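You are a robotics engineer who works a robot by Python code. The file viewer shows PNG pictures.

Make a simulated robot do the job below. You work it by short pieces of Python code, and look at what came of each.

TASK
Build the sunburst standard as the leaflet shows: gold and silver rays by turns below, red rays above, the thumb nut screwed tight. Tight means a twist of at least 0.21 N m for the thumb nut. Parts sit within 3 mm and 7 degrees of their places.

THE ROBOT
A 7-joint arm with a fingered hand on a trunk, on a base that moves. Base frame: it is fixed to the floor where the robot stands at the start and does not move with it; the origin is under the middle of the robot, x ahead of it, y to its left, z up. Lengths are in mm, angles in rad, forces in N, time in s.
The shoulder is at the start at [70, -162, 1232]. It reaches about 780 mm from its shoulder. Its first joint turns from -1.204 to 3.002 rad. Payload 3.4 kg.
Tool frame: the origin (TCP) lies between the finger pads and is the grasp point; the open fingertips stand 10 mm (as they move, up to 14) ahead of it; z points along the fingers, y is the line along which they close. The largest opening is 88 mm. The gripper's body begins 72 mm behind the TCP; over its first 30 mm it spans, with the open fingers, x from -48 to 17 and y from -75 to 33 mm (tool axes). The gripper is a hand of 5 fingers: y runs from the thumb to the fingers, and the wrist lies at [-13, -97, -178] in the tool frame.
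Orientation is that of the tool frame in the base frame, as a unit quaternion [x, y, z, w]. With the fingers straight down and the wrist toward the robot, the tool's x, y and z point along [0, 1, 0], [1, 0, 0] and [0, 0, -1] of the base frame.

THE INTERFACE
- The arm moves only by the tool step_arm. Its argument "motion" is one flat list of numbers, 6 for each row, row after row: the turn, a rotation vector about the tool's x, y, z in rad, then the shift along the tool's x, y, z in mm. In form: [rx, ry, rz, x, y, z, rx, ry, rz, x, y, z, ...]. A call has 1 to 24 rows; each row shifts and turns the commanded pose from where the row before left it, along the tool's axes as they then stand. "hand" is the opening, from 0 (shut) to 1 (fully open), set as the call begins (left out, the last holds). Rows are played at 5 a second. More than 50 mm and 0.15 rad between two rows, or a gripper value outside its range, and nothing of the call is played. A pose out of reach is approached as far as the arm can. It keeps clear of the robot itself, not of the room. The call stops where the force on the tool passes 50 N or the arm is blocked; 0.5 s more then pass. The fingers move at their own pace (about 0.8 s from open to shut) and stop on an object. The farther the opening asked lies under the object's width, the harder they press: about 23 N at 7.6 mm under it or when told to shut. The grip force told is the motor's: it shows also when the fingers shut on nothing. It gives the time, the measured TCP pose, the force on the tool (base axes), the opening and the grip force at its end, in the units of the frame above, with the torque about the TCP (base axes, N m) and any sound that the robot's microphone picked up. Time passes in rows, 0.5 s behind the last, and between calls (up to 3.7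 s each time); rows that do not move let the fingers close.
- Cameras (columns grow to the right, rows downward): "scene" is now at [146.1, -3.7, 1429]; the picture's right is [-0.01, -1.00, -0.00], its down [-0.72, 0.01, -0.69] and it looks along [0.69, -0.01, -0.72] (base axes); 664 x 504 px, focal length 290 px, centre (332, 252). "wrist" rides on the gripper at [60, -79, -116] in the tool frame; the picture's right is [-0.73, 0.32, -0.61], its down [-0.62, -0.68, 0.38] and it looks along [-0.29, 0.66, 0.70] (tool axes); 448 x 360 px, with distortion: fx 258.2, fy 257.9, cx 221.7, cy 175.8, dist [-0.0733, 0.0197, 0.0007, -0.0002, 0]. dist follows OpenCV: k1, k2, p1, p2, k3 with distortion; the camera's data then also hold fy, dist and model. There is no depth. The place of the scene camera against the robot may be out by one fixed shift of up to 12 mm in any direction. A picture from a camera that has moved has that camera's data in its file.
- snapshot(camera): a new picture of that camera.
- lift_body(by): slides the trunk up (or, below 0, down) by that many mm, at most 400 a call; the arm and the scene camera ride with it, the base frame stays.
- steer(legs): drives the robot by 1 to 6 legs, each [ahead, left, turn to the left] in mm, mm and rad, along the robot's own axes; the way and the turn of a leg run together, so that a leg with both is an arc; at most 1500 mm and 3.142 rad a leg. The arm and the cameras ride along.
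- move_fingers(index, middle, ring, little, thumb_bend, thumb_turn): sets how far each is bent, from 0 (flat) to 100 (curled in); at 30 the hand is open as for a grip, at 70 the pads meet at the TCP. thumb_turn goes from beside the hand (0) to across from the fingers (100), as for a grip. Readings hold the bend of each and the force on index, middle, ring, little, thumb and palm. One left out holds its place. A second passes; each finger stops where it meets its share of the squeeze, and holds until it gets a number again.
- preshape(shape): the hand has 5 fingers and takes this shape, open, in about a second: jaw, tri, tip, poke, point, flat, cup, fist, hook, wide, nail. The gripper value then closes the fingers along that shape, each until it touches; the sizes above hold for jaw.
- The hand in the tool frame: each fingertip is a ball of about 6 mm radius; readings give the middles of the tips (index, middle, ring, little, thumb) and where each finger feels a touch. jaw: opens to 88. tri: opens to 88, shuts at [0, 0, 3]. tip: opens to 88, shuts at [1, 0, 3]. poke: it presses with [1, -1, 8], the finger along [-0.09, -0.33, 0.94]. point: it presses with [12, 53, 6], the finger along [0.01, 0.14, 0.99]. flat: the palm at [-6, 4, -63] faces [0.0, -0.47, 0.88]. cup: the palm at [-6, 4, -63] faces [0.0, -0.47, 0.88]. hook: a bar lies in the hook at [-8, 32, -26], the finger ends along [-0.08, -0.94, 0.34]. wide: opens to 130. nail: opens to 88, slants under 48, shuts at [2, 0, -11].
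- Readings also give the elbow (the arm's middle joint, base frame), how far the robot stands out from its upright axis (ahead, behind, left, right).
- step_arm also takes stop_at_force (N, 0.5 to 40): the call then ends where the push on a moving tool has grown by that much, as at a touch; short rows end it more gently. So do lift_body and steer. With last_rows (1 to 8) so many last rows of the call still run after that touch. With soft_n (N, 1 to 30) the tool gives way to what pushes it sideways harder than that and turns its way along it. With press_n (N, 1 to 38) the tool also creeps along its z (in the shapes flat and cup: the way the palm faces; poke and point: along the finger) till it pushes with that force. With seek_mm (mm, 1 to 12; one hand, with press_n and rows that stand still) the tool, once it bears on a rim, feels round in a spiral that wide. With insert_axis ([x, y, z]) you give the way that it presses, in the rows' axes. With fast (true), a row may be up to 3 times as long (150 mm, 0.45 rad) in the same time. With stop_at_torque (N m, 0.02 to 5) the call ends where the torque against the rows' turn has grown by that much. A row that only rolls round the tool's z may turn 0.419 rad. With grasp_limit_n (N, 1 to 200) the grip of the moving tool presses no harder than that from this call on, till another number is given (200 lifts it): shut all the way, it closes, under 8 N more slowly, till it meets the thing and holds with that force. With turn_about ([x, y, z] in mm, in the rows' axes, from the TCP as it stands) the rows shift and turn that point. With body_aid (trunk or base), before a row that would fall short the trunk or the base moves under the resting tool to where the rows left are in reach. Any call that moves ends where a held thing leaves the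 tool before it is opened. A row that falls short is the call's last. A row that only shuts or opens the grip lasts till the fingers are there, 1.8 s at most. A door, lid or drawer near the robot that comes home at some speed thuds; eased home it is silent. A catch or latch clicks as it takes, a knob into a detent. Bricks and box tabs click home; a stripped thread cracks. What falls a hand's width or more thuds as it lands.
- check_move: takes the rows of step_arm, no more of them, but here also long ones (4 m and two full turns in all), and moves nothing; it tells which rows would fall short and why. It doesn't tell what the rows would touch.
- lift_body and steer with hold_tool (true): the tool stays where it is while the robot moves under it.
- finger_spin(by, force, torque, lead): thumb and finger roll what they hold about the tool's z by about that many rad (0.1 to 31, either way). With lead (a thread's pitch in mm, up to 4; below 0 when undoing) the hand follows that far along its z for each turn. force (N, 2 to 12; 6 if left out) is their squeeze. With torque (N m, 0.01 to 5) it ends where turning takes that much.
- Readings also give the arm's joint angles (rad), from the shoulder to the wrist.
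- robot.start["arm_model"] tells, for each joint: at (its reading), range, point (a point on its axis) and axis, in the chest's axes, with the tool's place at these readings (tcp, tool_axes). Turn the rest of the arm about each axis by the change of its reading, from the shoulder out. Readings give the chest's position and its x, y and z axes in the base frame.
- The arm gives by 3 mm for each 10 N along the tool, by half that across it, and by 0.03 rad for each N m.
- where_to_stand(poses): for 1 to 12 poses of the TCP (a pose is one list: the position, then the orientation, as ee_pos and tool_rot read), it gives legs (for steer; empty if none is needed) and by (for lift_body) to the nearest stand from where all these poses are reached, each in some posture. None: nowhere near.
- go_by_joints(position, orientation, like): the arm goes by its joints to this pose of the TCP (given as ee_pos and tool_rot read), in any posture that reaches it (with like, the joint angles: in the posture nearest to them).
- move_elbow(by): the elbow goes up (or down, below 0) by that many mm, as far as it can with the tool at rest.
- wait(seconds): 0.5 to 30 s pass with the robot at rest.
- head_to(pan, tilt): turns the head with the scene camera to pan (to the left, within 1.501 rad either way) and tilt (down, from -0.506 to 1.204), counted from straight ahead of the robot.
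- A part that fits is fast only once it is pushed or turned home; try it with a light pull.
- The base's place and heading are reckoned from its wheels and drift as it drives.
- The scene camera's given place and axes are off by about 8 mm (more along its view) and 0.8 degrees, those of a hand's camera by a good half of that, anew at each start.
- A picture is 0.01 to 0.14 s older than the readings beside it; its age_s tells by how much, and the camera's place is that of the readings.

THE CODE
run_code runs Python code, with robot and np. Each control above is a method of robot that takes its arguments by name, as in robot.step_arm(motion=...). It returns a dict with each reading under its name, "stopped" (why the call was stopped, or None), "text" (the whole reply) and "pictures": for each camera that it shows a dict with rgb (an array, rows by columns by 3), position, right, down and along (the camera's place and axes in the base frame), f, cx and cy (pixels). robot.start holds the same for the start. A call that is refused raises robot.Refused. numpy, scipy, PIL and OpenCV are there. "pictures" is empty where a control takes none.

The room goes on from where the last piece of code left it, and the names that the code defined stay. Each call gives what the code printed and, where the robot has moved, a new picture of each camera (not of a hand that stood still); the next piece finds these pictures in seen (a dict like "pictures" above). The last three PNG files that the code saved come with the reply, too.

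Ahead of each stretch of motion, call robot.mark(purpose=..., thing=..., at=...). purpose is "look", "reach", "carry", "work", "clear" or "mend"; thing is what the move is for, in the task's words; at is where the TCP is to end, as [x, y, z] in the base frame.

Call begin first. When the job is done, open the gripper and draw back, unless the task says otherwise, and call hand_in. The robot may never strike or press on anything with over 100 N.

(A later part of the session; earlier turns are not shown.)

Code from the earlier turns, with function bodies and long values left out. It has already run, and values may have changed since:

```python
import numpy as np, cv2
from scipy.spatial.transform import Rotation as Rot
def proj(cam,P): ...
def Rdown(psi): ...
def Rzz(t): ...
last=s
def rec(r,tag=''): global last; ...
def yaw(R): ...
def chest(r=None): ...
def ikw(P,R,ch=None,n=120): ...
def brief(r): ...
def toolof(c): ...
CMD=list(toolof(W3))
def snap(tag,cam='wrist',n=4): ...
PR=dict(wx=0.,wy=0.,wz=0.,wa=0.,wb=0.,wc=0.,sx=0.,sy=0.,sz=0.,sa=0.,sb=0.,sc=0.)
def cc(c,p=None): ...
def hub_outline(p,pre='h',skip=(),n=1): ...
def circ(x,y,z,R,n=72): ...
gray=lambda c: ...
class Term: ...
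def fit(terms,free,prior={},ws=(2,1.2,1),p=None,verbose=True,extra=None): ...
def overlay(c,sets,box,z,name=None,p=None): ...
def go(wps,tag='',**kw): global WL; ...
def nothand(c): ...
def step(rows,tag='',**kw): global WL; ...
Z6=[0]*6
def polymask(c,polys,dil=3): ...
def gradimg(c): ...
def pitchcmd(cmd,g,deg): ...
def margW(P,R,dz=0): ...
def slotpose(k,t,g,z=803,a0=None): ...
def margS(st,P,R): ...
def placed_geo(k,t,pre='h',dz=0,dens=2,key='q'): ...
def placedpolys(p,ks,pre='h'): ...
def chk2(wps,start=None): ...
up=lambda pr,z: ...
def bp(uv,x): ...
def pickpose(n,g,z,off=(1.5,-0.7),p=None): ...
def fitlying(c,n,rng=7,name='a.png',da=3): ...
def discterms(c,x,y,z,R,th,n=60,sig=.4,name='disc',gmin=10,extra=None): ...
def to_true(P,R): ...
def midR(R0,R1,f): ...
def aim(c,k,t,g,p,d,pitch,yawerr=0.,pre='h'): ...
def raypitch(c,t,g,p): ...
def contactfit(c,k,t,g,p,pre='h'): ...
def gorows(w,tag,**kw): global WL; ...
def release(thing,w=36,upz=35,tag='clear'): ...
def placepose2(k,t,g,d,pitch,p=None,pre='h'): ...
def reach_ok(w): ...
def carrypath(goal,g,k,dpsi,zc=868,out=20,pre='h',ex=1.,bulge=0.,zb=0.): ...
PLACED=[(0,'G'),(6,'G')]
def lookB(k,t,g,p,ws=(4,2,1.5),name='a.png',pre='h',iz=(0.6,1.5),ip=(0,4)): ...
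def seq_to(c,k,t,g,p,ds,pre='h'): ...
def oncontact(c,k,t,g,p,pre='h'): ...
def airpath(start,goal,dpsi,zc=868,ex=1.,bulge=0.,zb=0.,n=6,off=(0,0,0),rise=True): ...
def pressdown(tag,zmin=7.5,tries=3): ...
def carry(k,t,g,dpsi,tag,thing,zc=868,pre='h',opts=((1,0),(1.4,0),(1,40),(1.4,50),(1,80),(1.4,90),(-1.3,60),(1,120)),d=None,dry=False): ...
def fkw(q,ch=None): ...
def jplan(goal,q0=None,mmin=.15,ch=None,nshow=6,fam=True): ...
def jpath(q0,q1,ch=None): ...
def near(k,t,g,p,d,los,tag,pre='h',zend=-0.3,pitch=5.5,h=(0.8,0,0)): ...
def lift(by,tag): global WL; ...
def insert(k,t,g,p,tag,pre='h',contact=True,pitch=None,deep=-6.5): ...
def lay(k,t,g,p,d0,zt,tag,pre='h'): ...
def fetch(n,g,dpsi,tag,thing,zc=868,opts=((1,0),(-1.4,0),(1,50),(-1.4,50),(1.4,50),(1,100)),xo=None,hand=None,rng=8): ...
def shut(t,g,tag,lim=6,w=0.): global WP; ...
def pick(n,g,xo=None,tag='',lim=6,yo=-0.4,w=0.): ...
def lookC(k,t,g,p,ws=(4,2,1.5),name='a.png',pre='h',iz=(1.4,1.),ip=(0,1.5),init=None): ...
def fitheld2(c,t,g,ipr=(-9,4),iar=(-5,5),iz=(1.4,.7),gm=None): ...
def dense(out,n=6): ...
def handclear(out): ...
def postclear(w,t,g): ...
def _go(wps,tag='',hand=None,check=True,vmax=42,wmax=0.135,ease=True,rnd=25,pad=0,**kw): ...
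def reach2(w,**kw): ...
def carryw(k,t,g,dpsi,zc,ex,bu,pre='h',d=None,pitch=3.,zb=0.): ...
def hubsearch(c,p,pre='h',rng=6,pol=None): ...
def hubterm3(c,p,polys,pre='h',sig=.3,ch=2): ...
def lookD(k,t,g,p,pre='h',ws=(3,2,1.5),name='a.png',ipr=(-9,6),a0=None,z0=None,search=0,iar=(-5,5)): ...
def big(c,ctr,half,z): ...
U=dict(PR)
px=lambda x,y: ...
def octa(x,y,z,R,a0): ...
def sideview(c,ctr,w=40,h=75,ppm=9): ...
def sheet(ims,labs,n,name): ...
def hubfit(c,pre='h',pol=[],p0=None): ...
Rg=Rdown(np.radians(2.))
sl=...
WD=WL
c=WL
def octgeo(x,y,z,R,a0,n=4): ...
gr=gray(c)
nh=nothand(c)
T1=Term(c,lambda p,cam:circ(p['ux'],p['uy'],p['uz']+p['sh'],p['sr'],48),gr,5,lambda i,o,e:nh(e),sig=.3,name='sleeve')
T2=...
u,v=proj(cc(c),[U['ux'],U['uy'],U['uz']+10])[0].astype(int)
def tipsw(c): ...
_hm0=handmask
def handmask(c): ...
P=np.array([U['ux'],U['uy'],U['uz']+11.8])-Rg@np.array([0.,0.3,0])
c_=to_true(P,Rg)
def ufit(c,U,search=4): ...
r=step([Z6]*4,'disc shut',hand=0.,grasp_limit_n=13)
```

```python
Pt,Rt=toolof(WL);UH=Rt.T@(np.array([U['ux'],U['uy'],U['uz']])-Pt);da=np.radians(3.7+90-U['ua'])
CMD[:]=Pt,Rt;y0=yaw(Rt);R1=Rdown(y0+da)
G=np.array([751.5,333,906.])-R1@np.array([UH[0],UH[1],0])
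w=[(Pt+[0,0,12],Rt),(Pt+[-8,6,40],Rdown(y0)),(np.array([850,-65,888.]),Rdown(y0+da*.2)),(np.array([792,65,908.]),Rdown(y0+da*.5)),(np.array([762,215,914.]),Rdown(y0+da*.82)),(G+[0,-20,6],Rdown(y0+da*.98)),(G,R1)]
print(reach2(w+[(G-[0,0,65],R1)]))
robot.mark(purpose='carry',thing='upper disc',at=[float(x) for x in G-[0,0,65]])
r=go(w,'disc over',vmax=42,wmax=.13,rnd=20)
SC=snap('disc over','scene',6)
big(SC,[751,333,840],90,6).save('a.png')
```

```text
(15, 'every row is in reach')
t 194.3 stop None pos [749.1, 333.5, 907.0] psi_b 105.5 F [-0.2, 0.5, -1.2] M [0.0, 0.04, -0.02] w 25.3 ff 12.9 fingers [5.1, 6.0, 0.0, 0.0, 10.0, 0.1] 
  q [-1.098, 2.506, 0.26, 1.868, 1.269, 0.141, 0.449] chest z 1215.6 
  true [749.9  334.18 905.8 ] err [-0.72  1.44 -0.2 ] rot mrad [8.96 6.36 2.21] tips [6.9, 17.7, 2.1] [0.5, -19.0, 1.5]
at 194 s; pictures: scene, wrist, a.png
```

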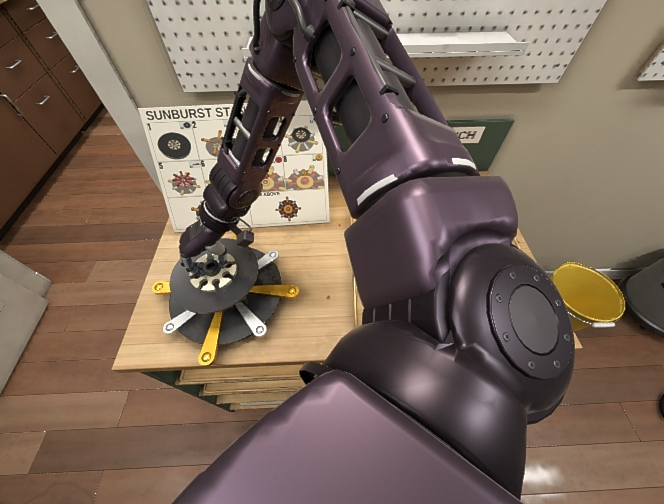

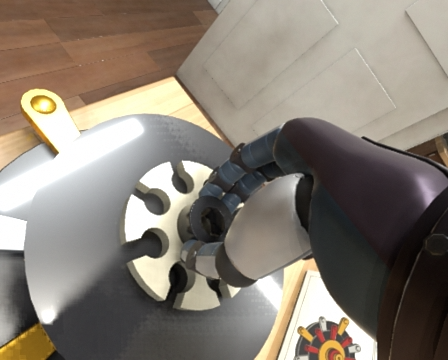

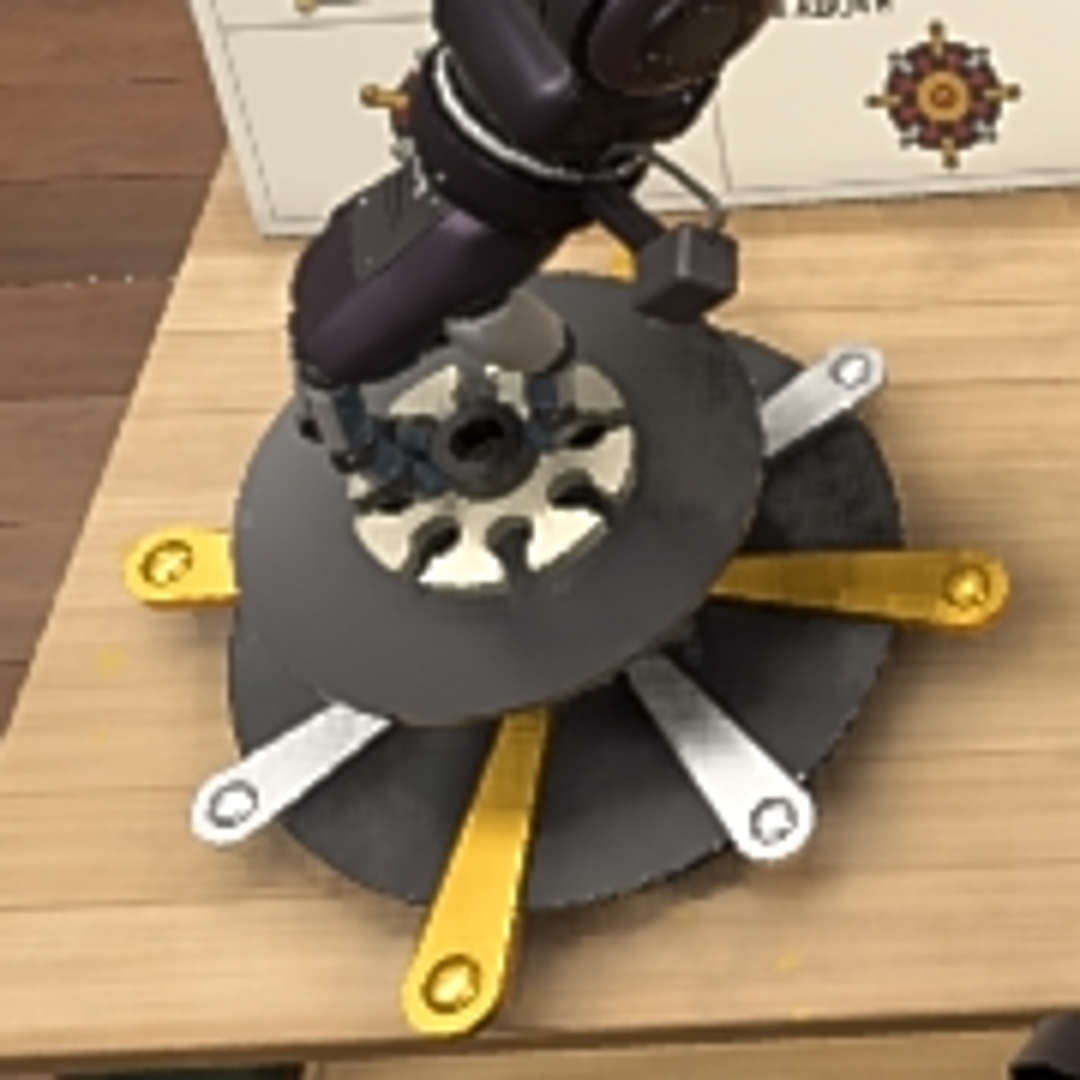

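```python
def utilt(p,pts,nr):
    O=np.array([p['ux'],p['uy'],p['uz']]);Q=Rot.from_rotvec(np.radians([p.get('utx',0),p.get('uty',0),0])).as_matrix()
    return O+(pts-O)@Q.T,nr@Q.T
def uhub(p,n=2):return utilt(p,*hub_outline(p,'u',(),n))
def udisc(p,n=90):return utilt(p,*circ(p['ux'],p['uy'],p['uz']-8.3,p['DR'],n))
def uterms(c,p,pol=[]):
    m=polymask(c,sl(p)+pol)|(handmask(c) if c['cam']=='wrist' else False);H,W=m.shape
    free=lambda e:~m[np.clip(e[:,1].round().astype(int),0,H-1),np.clip(e[:,0].round().astype(int),0,W-1)]
    return [Term(c,lambda p,cam:uhub(p),c['rgb'][:,:,1].astype(float),10,lambda i,o,e:(i.min(1)>100)&(i[:,1]>o[:,1]+20)&free(e),sig=.3,name='uhub'),
            Term(c,lambda p,cam:udisc(p),c['rgb'].astype(float),10,lambda i,o,e:free(e),sig=.5,name='udisc')]
# radius of the disc from the picture on the tray
U0=dict(U);U0.update(ux=901.63,uy=-130.45,ua=5.14,uz=799.35,utx=0,uty=0)
fit(uterms(WD,U0),['ux','uy','uz','ua','utx','uty','DR'],p=U0,ws=(3,2,1.2));U['DR']=U0['DR']
Pt,Rt=toolof(WL);O=Pt+Rt@UH;U.update(ux=O[0],uy=O[1],uz=O[2],ua=3.7,utx=0,uty=0)
fit(uterms(WL,U),['ux','uy','uz','ua','utx','uty'],p=U,ws=(4,2,1.5,1.2))
print(Rt.T@(np.array([U['ux'],U['uy'],U['uz']])-Pt))
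overlay(WL,[(uhub(U)[0],(255,0,0)),(udisc(U)[0],(255,0,0))]+[(placed_geo(k,t,'h',0,2,'_')(PR)[0],(0,0,255)) for k,t in PLACED]+[(circ(PR['hx'],PR['hy'],PR['hz']-8.3,123.6,120)[0],(0,255,0))],(0,60,320,360),3,'a.png')
```

```text
ux=901.62(0.06) uy=-130.45(0.04) uz=799.28(0.13) ua=5.22(0.04) utx=0.38(0.09) uty=-0.23(0.09) DR=87.45(0.08)
   uhub disc hover n242 0.19 | udisc disc hover n54 0.27
ux=751.61(0.03) uy=334.65(0.05) uz=894.72(0.08) ua=6.19(0.05) utx=-0.32(0.09) uty=0.34(0.08)
   uhub disc over n188 0.19 | udisc disc over n40 0.32
[-1.78  0.35 11.07]
at 194 s; pictures: a.png
```

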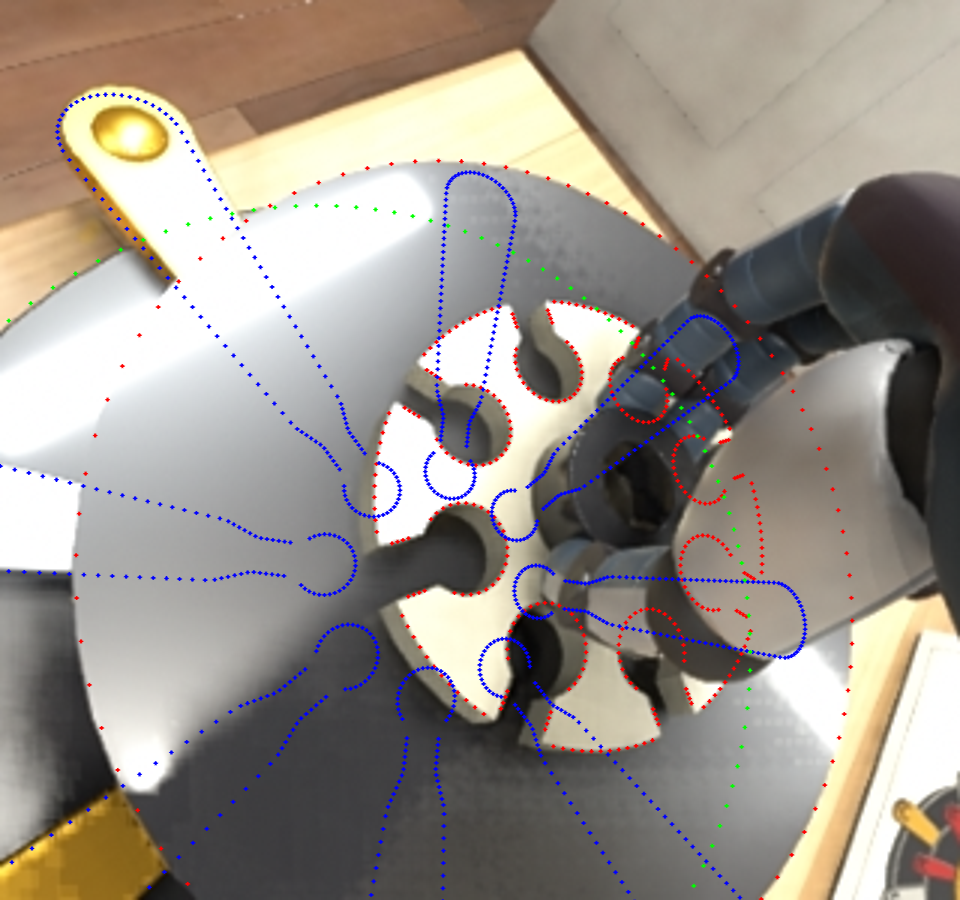

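```python
def baseterms(c,B,pol,rays=PLACED,sig=.4):
    m=polymask(c,pol)|(handmask(c) if c['cam']=='wrist' else False);H,W=m.shape;im=c['rgb'].astype(float);cam=cc(c)
    fr=lambda m:(lambda i,o,e:~m[np.clip(e[:,1].round().astype(int),0,H-1),np.clip(e[:,0].round().astype(int),0,W-1)])
    T=[]
    for k,t in rays:
        g0=placed_geo(k,t,'h',0,2,'q%d'%k);g1=placed_geo(k,t,'h',1,2,'q%d'%k);pts,nr=g0(B);v=cam['position']-pts
        wall=(v*nr).sum(1)*PR['rth']*cam['f']/(v*v).sum(1);far=np.hypot(pts[:,0]-B['hx'],pts[:,1]-B['hy'])>56
        top=((wall<0)|(wall>3))&far;bot=(wall>3)&far
        T.append(Term(c,lambda p,cam,g0=g0,top=top:tuple(a[top] for a in g0(p)),im,12,fr(m),sig=sig,name='r%d'%k))
    m2=m|polymask(c,placedpolys(B,rays))
    pts,nr=circ(B['hx'],B['hy'],B['hz']-8.3,123.6,120);far=((cam['position']-pts)*nr).sum(1)<0
    T.append(Term(c,lambda p,cam:tuple(a[far] for a in circ(p['hx'],p['hy'],p['hz']-8.3,123.6,120)),im,12,fr(m2),sig=sig,name='plate'))
    return T
def discpoly(p,gr=3):return [np.vstack([circ(p['ux'],p['uy'],p['uz']-8.3,p['DR']+gr,40)[0],circ(p['ux'],p['uy'],p['uz']-13,p['DR']+gr,40)[0]])]
B=dict(PR);B.update(hx=751.5,hy=333,hz=816.8,ha=-18.8);QA=['q%da'%k for k in range(8)]
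for q in QA:B[q]=0.
Us=dict(U)
fit(uterms(SC,Us),['ux','uy','ua'],p=Us,ws=(3,2,1.2))
fit(baseterms(SC,B,discpoly(Us,6),[(k,t) for k,t in PLACED if k not in (0,1)]),['hx','hy']+QA,{q:1.2 for q in QA},p=B,ws=(3,2,1.2));Bs=dict(B)
print('scene: disc - base',Us['ux']-B['hx'],Us['uy']-B['hy'])
u,v=proj(cc(SC),[751,333,840])[0].astype(int)
overlay(SC,[(uhub(Us,1)[0],(255,0,0)),(udisc(Us)[0],(255,0,0))]+[(placed_geo(k,t,'h',0,1,'q%d'%k)(B)[0],(0,0,255)) for k,t in PLACED],(u-80,v-65,u+85,v+90),6,'b.png')
fit(baseterms(WL,B,discpoly(U),[(4,'G'),(5,'S'),(6,'G')]),['hx','hy','hz','q4a','q5a','q6a'],dict(hz=(816.8,1.5),q4a=(B['q4a'],.3),q5a=(B['q5a'],.3),q6a=(B['q6a'],.3)),p=B,ws=(4,2,1.2))
print('wrist: disc - base',U['ux']-B['hx'],U['uy']-B['hy'],U['uz']-B['hz'])
overlay(WL,[(placed_geo(k,t,'h',0,2,'q%d'%k)(B)[0],(0,0,255)) for k,t in PLACED]+[(circ(B['hx'],B['hy'],B['hz']-8.3,123.6,120)[0],(0,255,0))],(0,60,320,360),3,'a.png')
```

```text
ux=752.50(0.08) uy=334.44(0.07) ua=6.19(0.13)
   uhub disc over n199 0.21 | udisc disc over n57 0.60
hx=753.36(0.37) hy=332.82(0.25) q0a=0.00(1.20) q1a=0.00(1.20) q2a=2.74(0.29) q3a=-0.24(0.31) q4a=-0.92(0.20) q5a=-0.41(0.22) q6a=-1.49(0.24) q7a=-2.73(0.47)
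   r6 disc over n30 0.43 | r4 disc over n30 0.17 | r2 disc over n14 0.62 | r7 disc over n11 0.75 | r3 disc over n21 0.57 | r5 disc over n25 0.08 | plate disc over n9 0.39
scene: disc - base -0.8591665522678795 1.6166419954205935
hx=750.21(0.53) hy=332.41(0.41) hz=818.30(0.80) q4a=-1.32(0.24) q5a=-0.29(0.26) q6a=-1.49(0.30)
   r4 disc over n34 0.21 | r5 disc over n3 0.39 | r6 disc over n0 0.00 | plate disc over n0 0.00
wrist: disc - base 1.397606012622873 2.2388899407337135 76.41380023652971
at 194 s; pictures: b.png, a.png
```

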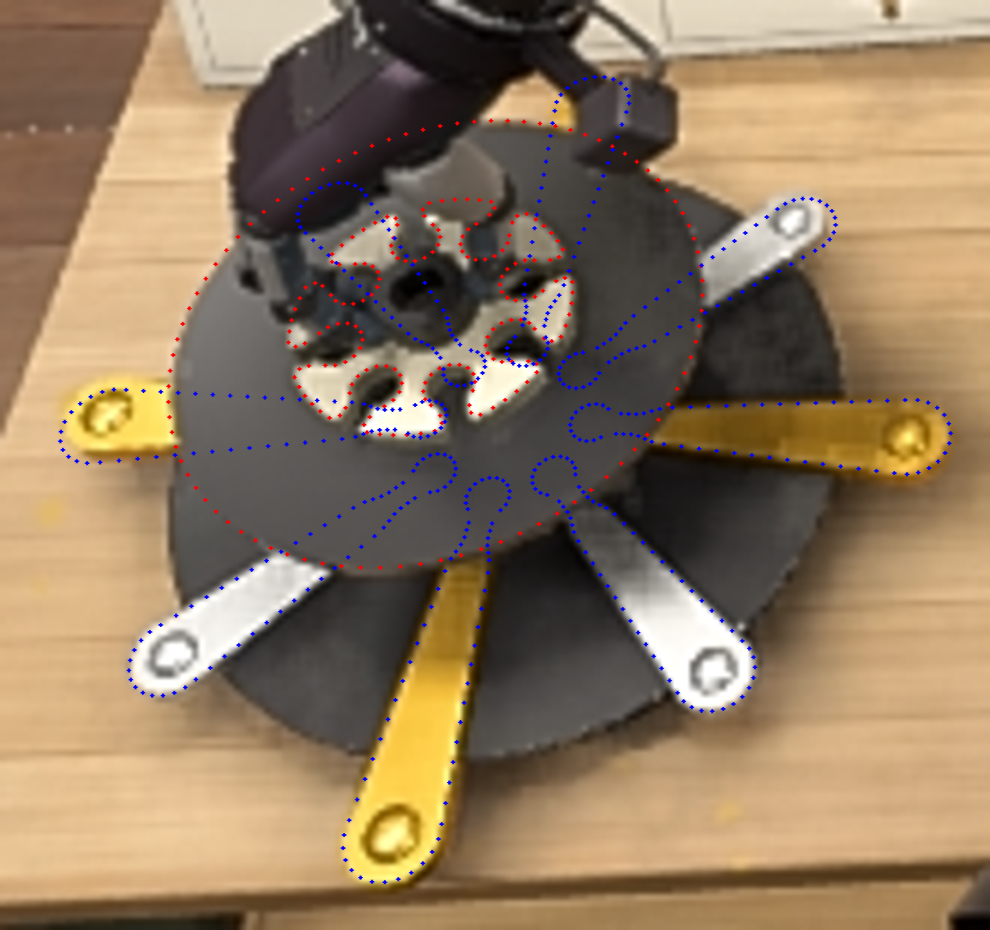

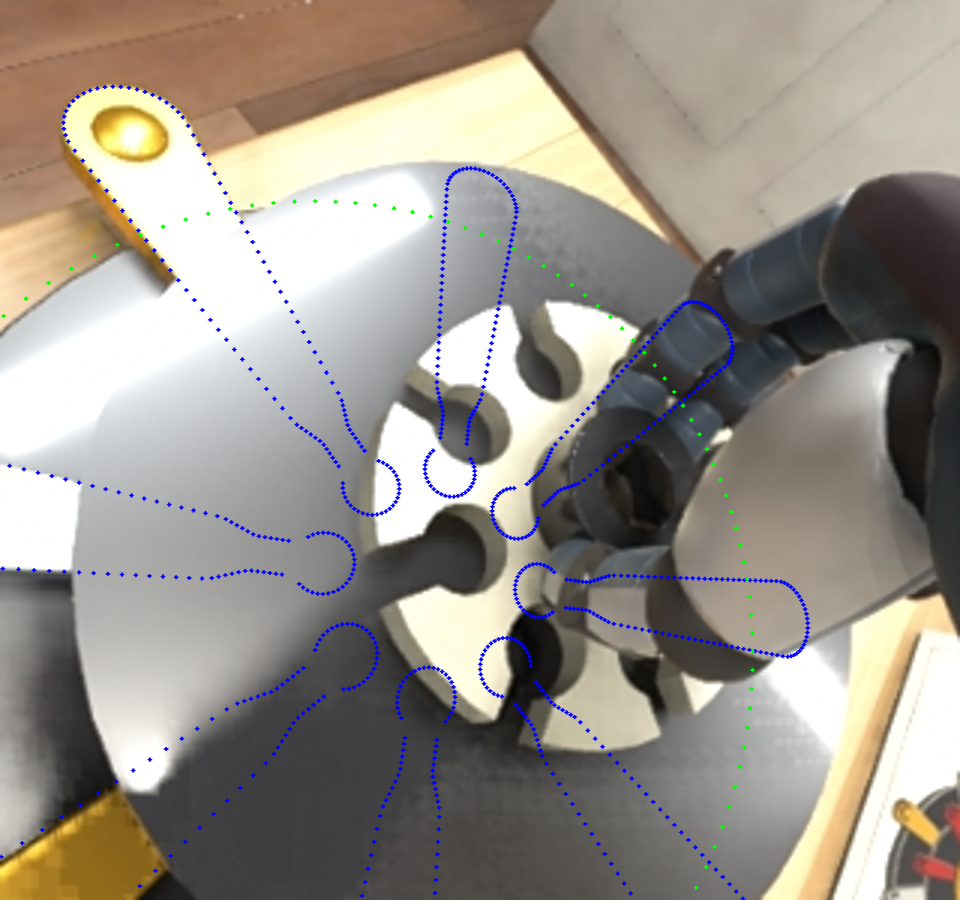

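```python
def discmove(U,dx,dy,dz,ua=3.7,level=True):
    """command that shifts the hub top centre by d and brings it level at angle ua"""
    Pt,Rt=toolof(WL);O=np.array([U['ux'],U['uy'],U['uz']])
    Q=Rzz(np.radians(ua-U['ua']))@(Rot.from_rotvec(-np.radians([U['utx'],U['uty'],0])).as_matrix() if level else np.eye(3))
    return CMD[0]+(O+[dx,dy,dz]+Q@(Pt-O)-Pt),Q@CMD[1]
robot.mark(purpose='carry',thing='upper disc',at=[750.,332.5,841.])
w=[discmove(U,-.3,-1.9,dz) for dz in (-5,-15,-25,-35)]
r=gorows(w,'disc stud',stop_at_force=3)
def ufit2(c,U):
    Pt,Rt=toolof(c);O=Pt+Rt@UH;U.update(ux=O[0],uy=O[1],uz=O[2],ua=np.degrees(yaw(Rt))+UA)
    fit(uterms(c,U),['ux','uy','uz','ua','utx','uty'],p=U,ws=(3,2,1.5,1.2));print('in tool',Rt.T@(np.array([U['ux'],U['uy'],U['uz']])-Pt))
UH=np.array([-1.78,.35,11.07]);UA=6.19-np.degrees(yaw(Rt))
ufit2(WL,U)
u,v=proj(cc(WL),[U['ux'],U['uy'],U['uz']+12])[0].astype(int)
overlay(WL,[(utilt(U,*octgeo(U['ux'],U['uy'],U['uz']+U['sh'],U['br'],U['ua']))[0],(0,255,0))],(u-30,v-30,u+30,v+30),16,'a.png')
```

```text
NOT MOVED would fall short: row 4 (row 4: joint 1, 2 at its end (1 is at the shoulder); short by 8.0 mm and 0.0 rad; another posture of the arm reaches the last pose; with body_aid the robot looks for a place from which the rows are in reach)
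fingertips at the last pose, as now bent (base frame): [[743.0, 350.0, 871.0], [757.0, 349.0, 871.0], [770.0, 326.0, 929.0], [780.0, 326.0, 933.0], [747.0, 312.0, 871.0]]
ux=751.61(0.03) uy=334.65(0.05) uz=894.72(0.08) ua=6.19(0.05) utx=-0.32(0.09) uty=0.34(0.08)
   uhub disc over n188 0.19 | udisc disc over n40 0.32
in tool [-1.78  0.35 11.07]
at 194 s; pictures: scene, wrist, a.png
```

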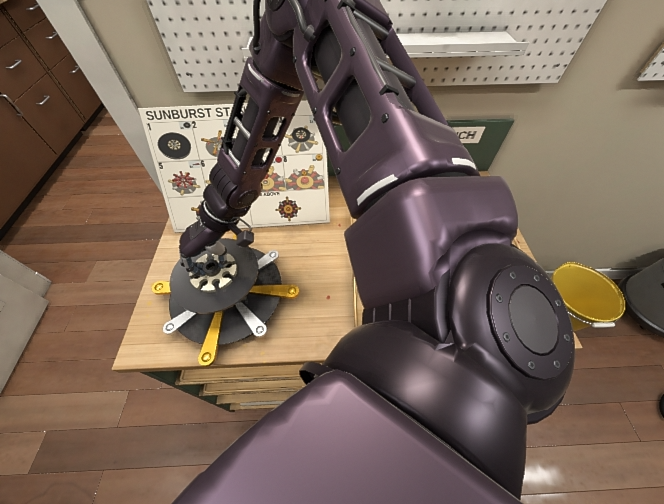

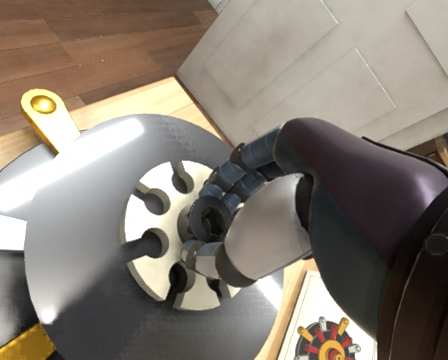

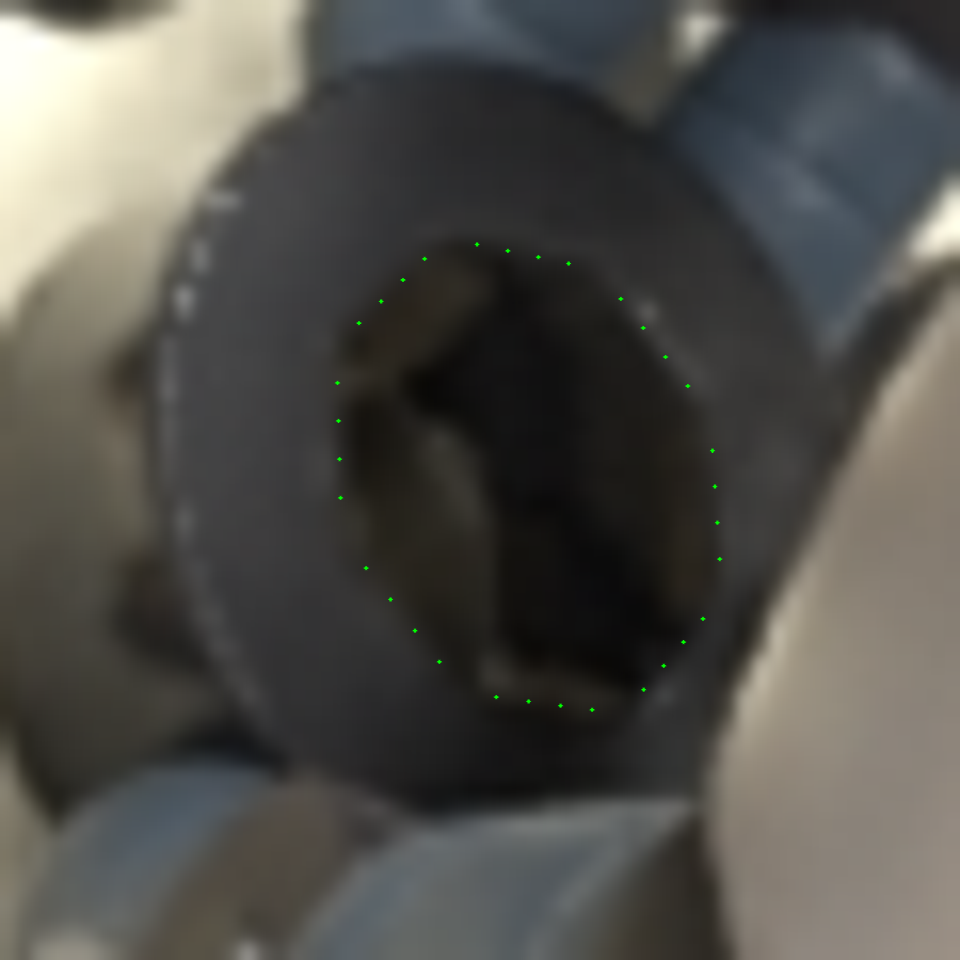

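```python
print(last['text']);Pt,Rt=toolof(WL)
q,m,el=ikw(Pt,Rt,chest(),48)
for a,b,e in zip(q,m,el):
    if e[2]>1000:print(a.round(2),round(b,2),e.round())
print([j['range'] for j in robot.start['arm_model']['joints']] if 'joints' in robot.start['arm_model'] else robot.start['arm_model'])
```

```text
time: 194.3
ee_pos: [749.1, 333.5, 907.0]
tool_rot: [-0.003, 1.0, 0.004, -0.003]
contact_force: [-0.2, 0.5, -1.2]
moment: [0.0, 0.04, -0.02]
width: 25.3
finger_force: 12.9
shape: tri
bend: [59.0, 59.0, 100.0, 100.0, 58.0, 100.0]
finger forces: [5.1, 6.0, 0.0, 0.0, 10.0, 0.1]
fingertips: [[6.9, 17.7, 2.1], [-6.8, 18.5, 3.2], [-21.6, -3.6, -54.6], [-30.7, -3.7, -59.0], [0.5, -19.0, 1.5]]
touch: [[5.9, 15.2, 3.0], [-6.9, 14.8, 2.7], -, -, [-0.8, -15.4, 1.7]]
joint angles: [-1.098, 2.506, 0.26, 1.868, 1.269, 0.141, 0.449]
elbow: [721.1, 103.7, 1306.1]
joints allow a turn about the tool's z of: [0.0, 0.0]
trunk travel left (down, up): [-701.0, 239.0]
robot x, y, heading: [272.5, 194.6, 0.631]
stands out: [523.0, 261.0, 261.0, 415.0]
chest position: [273.5, 192.0, 1215.6]
chest axes: [[0.8049, 0.5934, -0.0008], [-0.5934, 0.8049, 0.0024], [0.002, -0.0014, 1.0]]
head pan, tilt: [-0.948, 0.951]
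[ 1.89  0.88 -2.54  1.86  1.82 -0.18 -0.28] 0.03 [ 725.   44. 1258.]
[ 1.79  0.95 -2.37  1.86  1.67 -0.3  -0.2 ] 0.2 [ 724.   27. 1237.]
[ 1.65  1.02 -2.17  1.86  1.59 -0.41 -0.18] 0.4 [ 720.   13. 1214.]
[ 1.48  1.06 -1.93  1.86  1.52 -0.52 -0.19] 0.63 [ 715.    1. 1190.]
[ 1.29  1.08 -1.67  1.86  1.47 -0.63 -0.2 ] 0.65 [ 709.   -8. 1165.]
[ 1.08  1.08 -1.4   1.86  1.42 -0.74 -0.22] 0.65 [ 701.  -13. 1139.]
[ 0.89  1.05 -1.15  1.86  1.37 -0.85 -0.25] 0.56 [ 691.  -15. 1113.]
[ 0.73  1.   -0.92  1.86  1.32 -0.96 -0.28] 0.45 [ 681.  -13. 1088.]
[ 0.6   0.94 -0.73  1.86  1.27 -1.07 -0.32] 0.34 [ 670.   -8. 1064.]
[ 0.51  0.86 -0.57  1.86  1.22 -1.18 -0.36] 0.24 [ 657.   -0. 1040.]
[ 0.44  0.77 -0.43  1.86  1.17 -1.28 -0.4 ] 0.13 [ 645.   11. 1019.]
[ 1.77 -0.37  2.34  1.86 -1.12 -1.37 -2.57] 0.03 [ 605.  354. 1255.]
[ 1.84 -0.3   2.45  1.86 -1.18 -1.27 -2.61] 0.1 [ 618.  340. 1275.]
[ 1.9  -0.22  2.56  1.86 -1.23 -1.17 -2.66] 0.01 [ 632.  323. 1292.]
[ 1.89  0.88 -2.54  1.86 -1.32  0.18  2.86] 0.03 [ 725.   44. 1258.]
[ 1.79  0.95 -2.37  1.86 -1.47  0.3   2.94] 0.06 [ 724.   27. 1237.]
[ 1.65  1.02 -2.17  1.86 -1.56  0.41  2.96] 0.04 [ 720.   13. 1214.]
[ 1.48  1.06 -1.93  1.86 -1.62  0.52  2.96] 0.05 [ 715.    1. 1190.]
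[ 1.29  1.08 -1.67  1.86 -1.67  0.63  2.94] 0.06 [ 709.   -8. 1165.]
[ 1.08  1.08 -1.4   1.86 -1.72  0.74  2.92] 0.08 [ 701.  -13. 1139.]
[ 0.89  1.05 -1.15  1.86 -1.77  0.85  2.89] 0.11 [ 691.  -15. 1113.]
[ 0.73  1.   -0.92  1.86 -1.82  0.96  2.86] 0.14 [ 681.  -13. 1088.]
[ 0.6   0.94 -0.73  1.86 -1.87  1.07  2.82] 0.18 [ 670.   -8. 1064.]
[ 0.51  0.86 -0.57  1.86 -1.92  1.18  2.78] 0.22 [ 657.   -0. 1040.]
[ 0.44  0.77 -0.43  1.86 -1.97  1.28  2.74] 0.13 [ 645.   11. 1019.]
[ 1.77 -0.37  2.34  1.86  2.02  1.37  0.57] 0.03 [ 605.  354. 1255.]
[ 1.84 -0.3   2.45  1.86  1.97  1.27  0.53] 0.1 [ 618.  340. 1275.]
[ 1.9  -0.22  2.56  1.86  1.91  1.17  0.48] 0.01 [ 632.  323. 1292.]
[-1.09  2.53  0.23  1.86 -1.84 -0.17 -2.71] 0.04 [ 720.  109. 1308.]
[-1.13  2.43  0.34  1.86 -2.37 -0.07 -2.25] 0.03 [ 724.   85. 1294.]
[-1.09  2.53  0.23  1.86  1.3   0.17  0.43] 0.04 [ 720.  109. 1308.]
[-1.13  2.43  0.34  1.86  0.77  0.07  0.9 ] 0.03 [ 724.   85. 1294.]
{'at': [-0.21241, 2.55603, -0.44977, 2.14239, 0.61662, 0.00541, 1.80275], 'range': [[-1.15192, 2.96706], [-0.40143, 2.56563], [-2.56563, 2.56563], [0.03491, 2.51327], [-2.86234, 2.86234], [-1.41372, 1.41372], [-3.00197, 3.00197]], 'point': [[69.7, -92.6, 0.2], [69.7, -159.2, 0.3], [86.0, -210.3, 75.9], [147.6, -339.8, 240.3], [215.0, -359.2, 186.7], [322.0, -360.5, 45.0], [355.1, -360.6, 1.1]], 'axis': [[0.0, -1.0, 0.002], [-0.9776, 0.0004, 0.2106], [0.1755, -0.551, 0.8158], [0.5298, 0.7513, 0.3935], [0.6029, -0.0073, -0.7978], [0.7772, 0.2314, 0.5852], [0.6019, -0.002, -0.7986]], 'slides': [False, False, False, False, False, False, False], 'tcp': [418.9, -348.4, -132.8], 'tool_axes': [[0.0, 1.0, -0.0026], [1.0, 0.0, 0.0001], [0.0001, -0.0026, -1.0]]}
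at 194 s; pictures: none, as the robot has not moved
```

```python
w=[discmove(U,-.3,-1.9,dz) for dz in (-3,-9)]
r=gorows(w,'disc stud')
if r:
    r=rec(robot.lift_body(by=-27.,stop_at_force=3),'disc stud');brief(r);WL=snap('disc stud');print(toolof(WL)[0],CMD[0])
    if not r['stopped']:CMD[0]=CMD[0]+[0,0,-27]
    ufit2(WL,U)
    u,v=proj(cc(WL),[U['ux'],U['uy'],U['uz']+12])[0].astype(int)
    overlay(WL,[(utilt(U,*octgeo(U['ux'],U['uy'],U['uz']+U['sh'],U['br'],U['ua']))[0],(0,255,0))],(u-30,v-30,u+30,v+30),16,'a.png')
```

```text
t 196.1 stop None pos [749.0, 331.4, 899.0] psi_b 103.3 F [0.0, -0.4, -0.7] M [0.03, -0.03, 0.02] w 25.3 ff 13.3 fingers [5.1, 6.0, 0.0, 0.1, 9.9, 0.0] 
  q [-1.129, 2.457, 0.305, 1.881, 1.644, 0.093, 0.058] chest z 1214.3 
  true [751.75 331.07 899.26] tips [6.9, 17.7, 2.1] [0.5, -19.0, 1.5]
  err [1.52 0.22 2.27]
t 198.8 stop None pos [749.6, 331.9, 871.6] psi_b 103.3 F [1.3, -0.4, -1.9] M [0.02, 0.03, 0.01] w 25.3 ff 13.1 fingers [4.9, 5.5, 0.1, 0.1, 10.0, 0.0] 
  q [-1.121, 2.471, 0.288, 1.885, 1.662, 0.11, 0.051] chest z 1187.0 
[750.24 330.98 871.42] [750.23 330.85 896.99]
ux=752.21(0.03) uy=331.41(0.05) uz=860.41(0.07) ua=3.16(0.05) utx=-0.10(0.08) uty=0.07(0.09)
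   uhub disc stud n188 0.21 | udisc disc stud n37 0.37
in tool [-1.95  0.34 11.02]
at 199 s; pictures: scene, wrist, a.png
```

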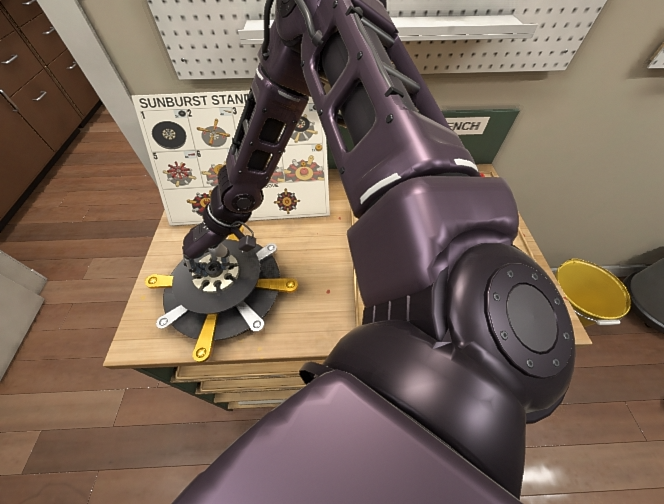

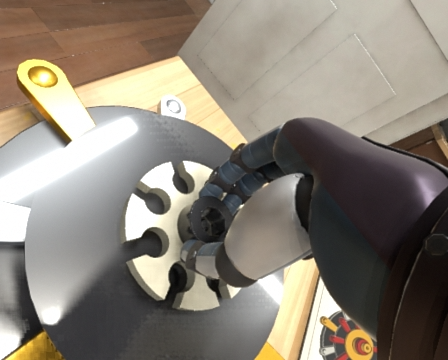

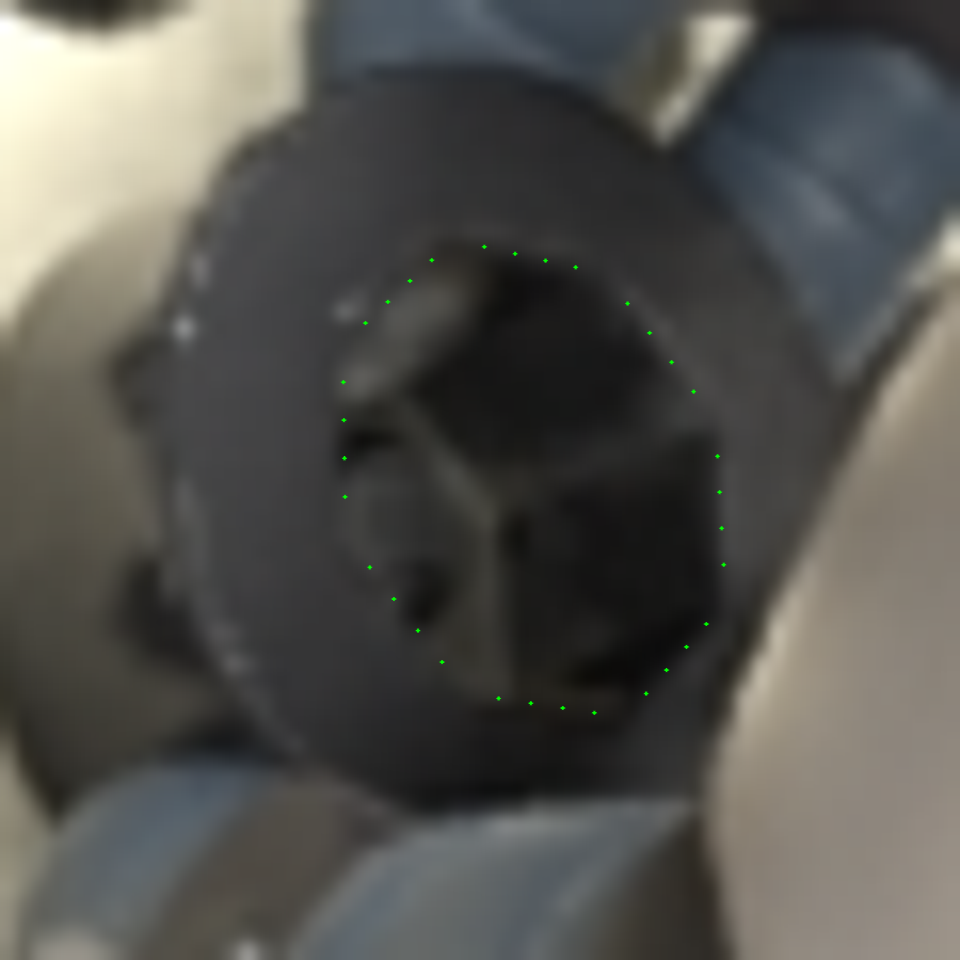

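```python
WL=snap('disc stud','wrist',16);ufit2(WL,U);SC=snap('disc stud','scene',10)
Us=dict(U);fit(uterms(SC,Us),['ux','uy','ua'],p=Us,ws=(3,2,1.2))
fit(baseterms(SC,Bs,discpoly(Us,5),[(k,t) for k,t in PLACED if k not in (0,1)]),['hx','hy']+QA,{q:1.2 for q in QA},p=Bs,ws=(3,2,1.2))
print('scene: disc - base',Us['ux']-Bs['hx'],Us['uy']-Bs['hy'])
B.update({q:Bs[q] for q in QA});B.update(hx=751.5,hy=332,hz=817)
fit(baseterms(WL,B,discpoly(U,2),[(3,'S'),(4,'G'),(5,'S'),(6,'G'),(0,'G')]),['hx','hy','hz']+QA,dict(hz=(817,1.5),**{q:(B[q],.5 if q not in('q0a','q1a') else 1.5) for q in QA}),p=B,ws=(4,2,1.2))
print('wrist: disc - base',U['ux']-B['hx'],U['uy']-B['hy'],U['uz']-B['hz'])
overlay(WL,[(placed_geo(k,t,'h',0,2,'q%d'%k)(B)[0],(0,0,255)) for k,t in PLACED]+[(circ(B['hx'],B['hy'],B['hz']-8.3,123.6,120)[0],(0,255,0))],(0,40,320,360),3,'b.png')
c2=dict(WL);c2['rgb']=np.clip((WL['rgb'].astype(float)-10)*3.5,0,255).astype(np.uint8)
u,v=proj(cc(WL),[U['ux'],U['uy'],U['uz']+12])[0].astype(int)
overlay(c2,[(utilt(U,*octgeo(U['ux'],U['uy'],U['uz']+U['sh'],U['br'],U['ua']))[0],(0,255,0)),(circ(B['hx'],B['hy'],B['hz']+53,3.1,24)[0],(255,0,0))],(u-22,v-22,u+22,v+22),22,'a.png')
```

```text
ux=752.25(0.03) uy=331.46(0.05) uz=860.35(0.07) ua=3.16(0.05) utx=-0.06(0.08) uty=0.02(0.09)
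   uhub disc stud n188 0.19 | udisc disc stud n38 0.37
in tool [-1.99  0.38 11.08]
ux=753.22(0.08) uy=332.18(0.08) ua=2.96(0.14)
   uhub disc stud n193 0.17 | udisc disc stud n59 0.37
hx=753.09(0.37) hy=333.04(0.25) q0a=0.00(1.20) q1a=0.00(1.20) q2a=2.83(0.29) q3a=-0.48(0.27) q4a=-0.82(0.18) q5a=-0.23(0.23) q6a=-1.20(0.26) q7a=-4.84(0.38)
   r6 disc stud n26 0.25 | r4 disc stud n27 0.18 | r2 disc stud n16 0.44 | r7 disc stud n17 0.83 | r3 disc stud n25 0.27 | r5 disc stud n19 0.11 | plate disc stud n12 0.47
scene: disc - base 0.12675009659562875 -0.8611989553895114
hx=752.08(0.27) hy=330.71(0.43) hz=819.47(0.44) q0a=0.70(0.16) q1a=0.00(1.50) q2a=2.83(0.50) q3a=-0.44(0.20) q4a=-0.90(0.13) q5a=-0.41(0.31) q6a=-1.20(0.50) q7a=-4.84(0.50)
   r3 disc stud n22 0.09 | r4 disc stud n47 0.28 | r5 disc stud n2 0.20 | r6 disc stud n0 0.00 | r0 disc stud n5 0.05 | plate disc stud n7 1.29
wrist: disc - base 0.1618061913118254 0.7405326888363106 40.87332665033955
at 199 s; pictures: b.png, a.png
```

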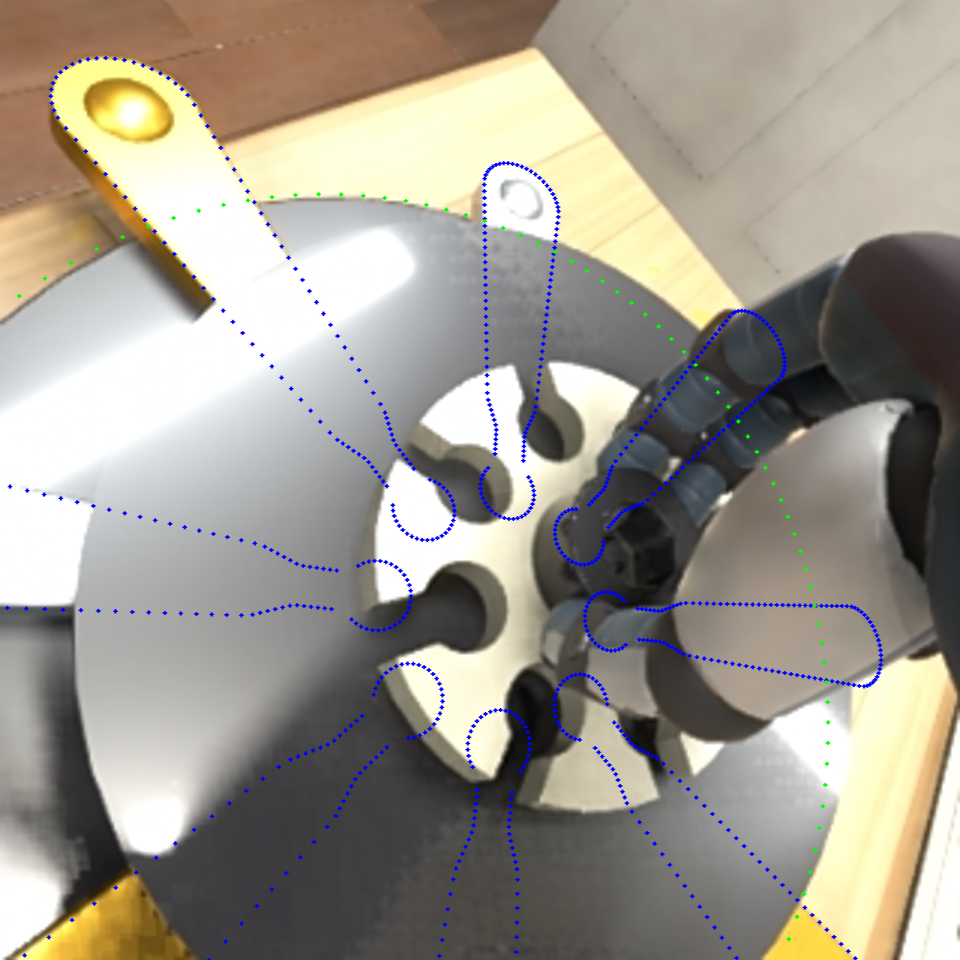

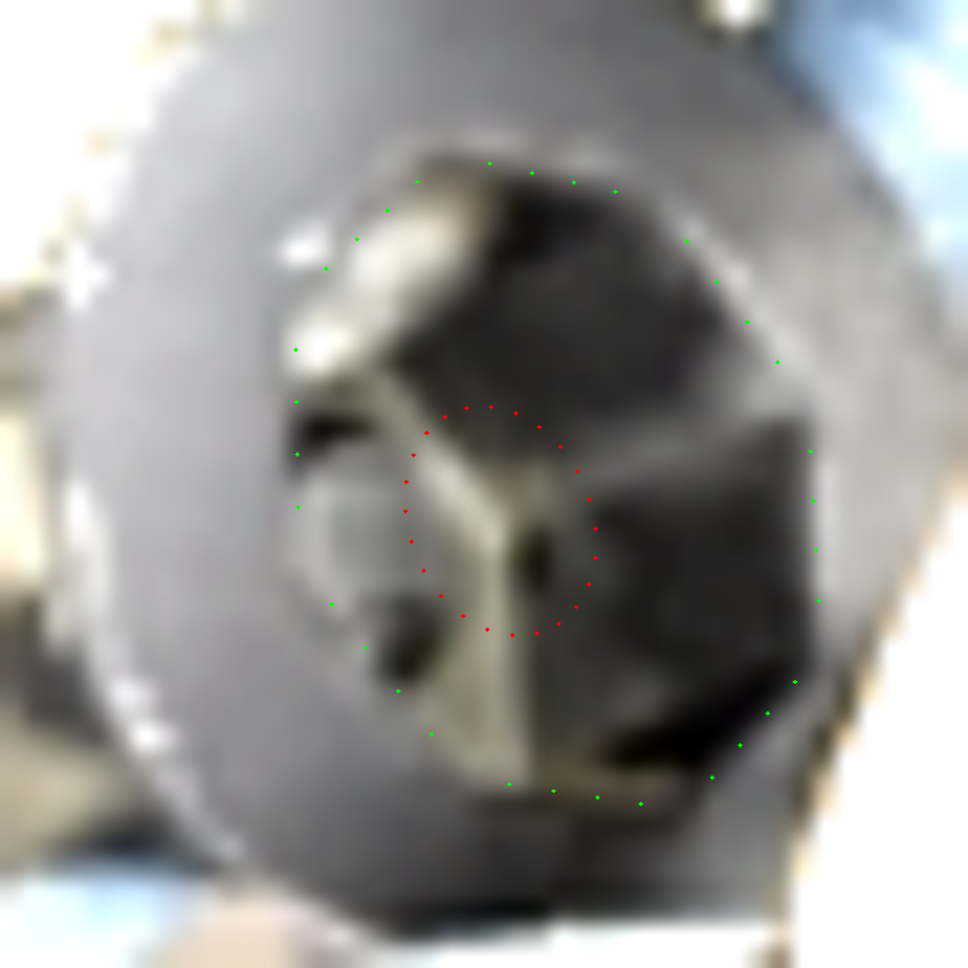

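```python
CMD[0]=np.array([750.23,330.85,896.99-27])
r=rec(robot.lift_body(by=-33.,stop_at_force=3.5),'disc seat');brief(r);print(r['text'][:300]);WL=snap('disc seat');print(toolof(WL)[0])
ufit2(WL,U)
u,v=proj(cc(WL),[U['ux'],U['uy'],U['uz']+12])[0].astype(int)
overlay(WL,[(utilt(U,*octgeo(U['ux'],U['uy'],U['uz']+U['sh'],U['br'],U['ua']))[0],(0,255,0))],(u-40,v-40,u+40,v+40),12,'a.png')
```

```text
t 201.7 stop the force on the tool changed by as much as was asked; the commanded pose is now the measured one pos [749.6, 332.1, 841.4] psi_b 103.3 F [-1.9, 1.5, 0.1] M [-0.01, -0.02, 0.03] w 25.2 ff 12.7 fingers [5.3, 6.2, 0.0, 0.1, 10.2, 0.1] 
  q [-1.115, 2.468, 0.293, 1.887, 1.632, 0.101, 0.082] chest z 1154.3 
time: 201.7
ee_pos: [749.6, 332.1, 841.4]
tool_rot: [0.017, 1.0, 0.007, 0.001]
contact_force: [-1.9, 1.5, 0.1]
moment: [-0.01, -0.02, 0.03]
width: 25.2
finger_force: 12.7
shape: tri
bend: [60.0, 59.0, 100.0, 100.0, 58.0, 100.0]
finger forces: [5.3, 6.2, 0.0, 0.1, 10.2, 0.1]
fingertips: [[8.2, 18.9, 
[750.2  332.75 841.13]
ux=752.51(0.03) uy=333.29(0.05) uz=830.29(0.08) ua=4.77(0.05) utx=0.25(0.09) uty=0.42(0.09)
   uhub disc seat n183 0.22 | udisc disc seat n31 0.39
in tool [-2.27  0.48 10.85]
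at 202 s; pictures: scene, wrist, a.png
```

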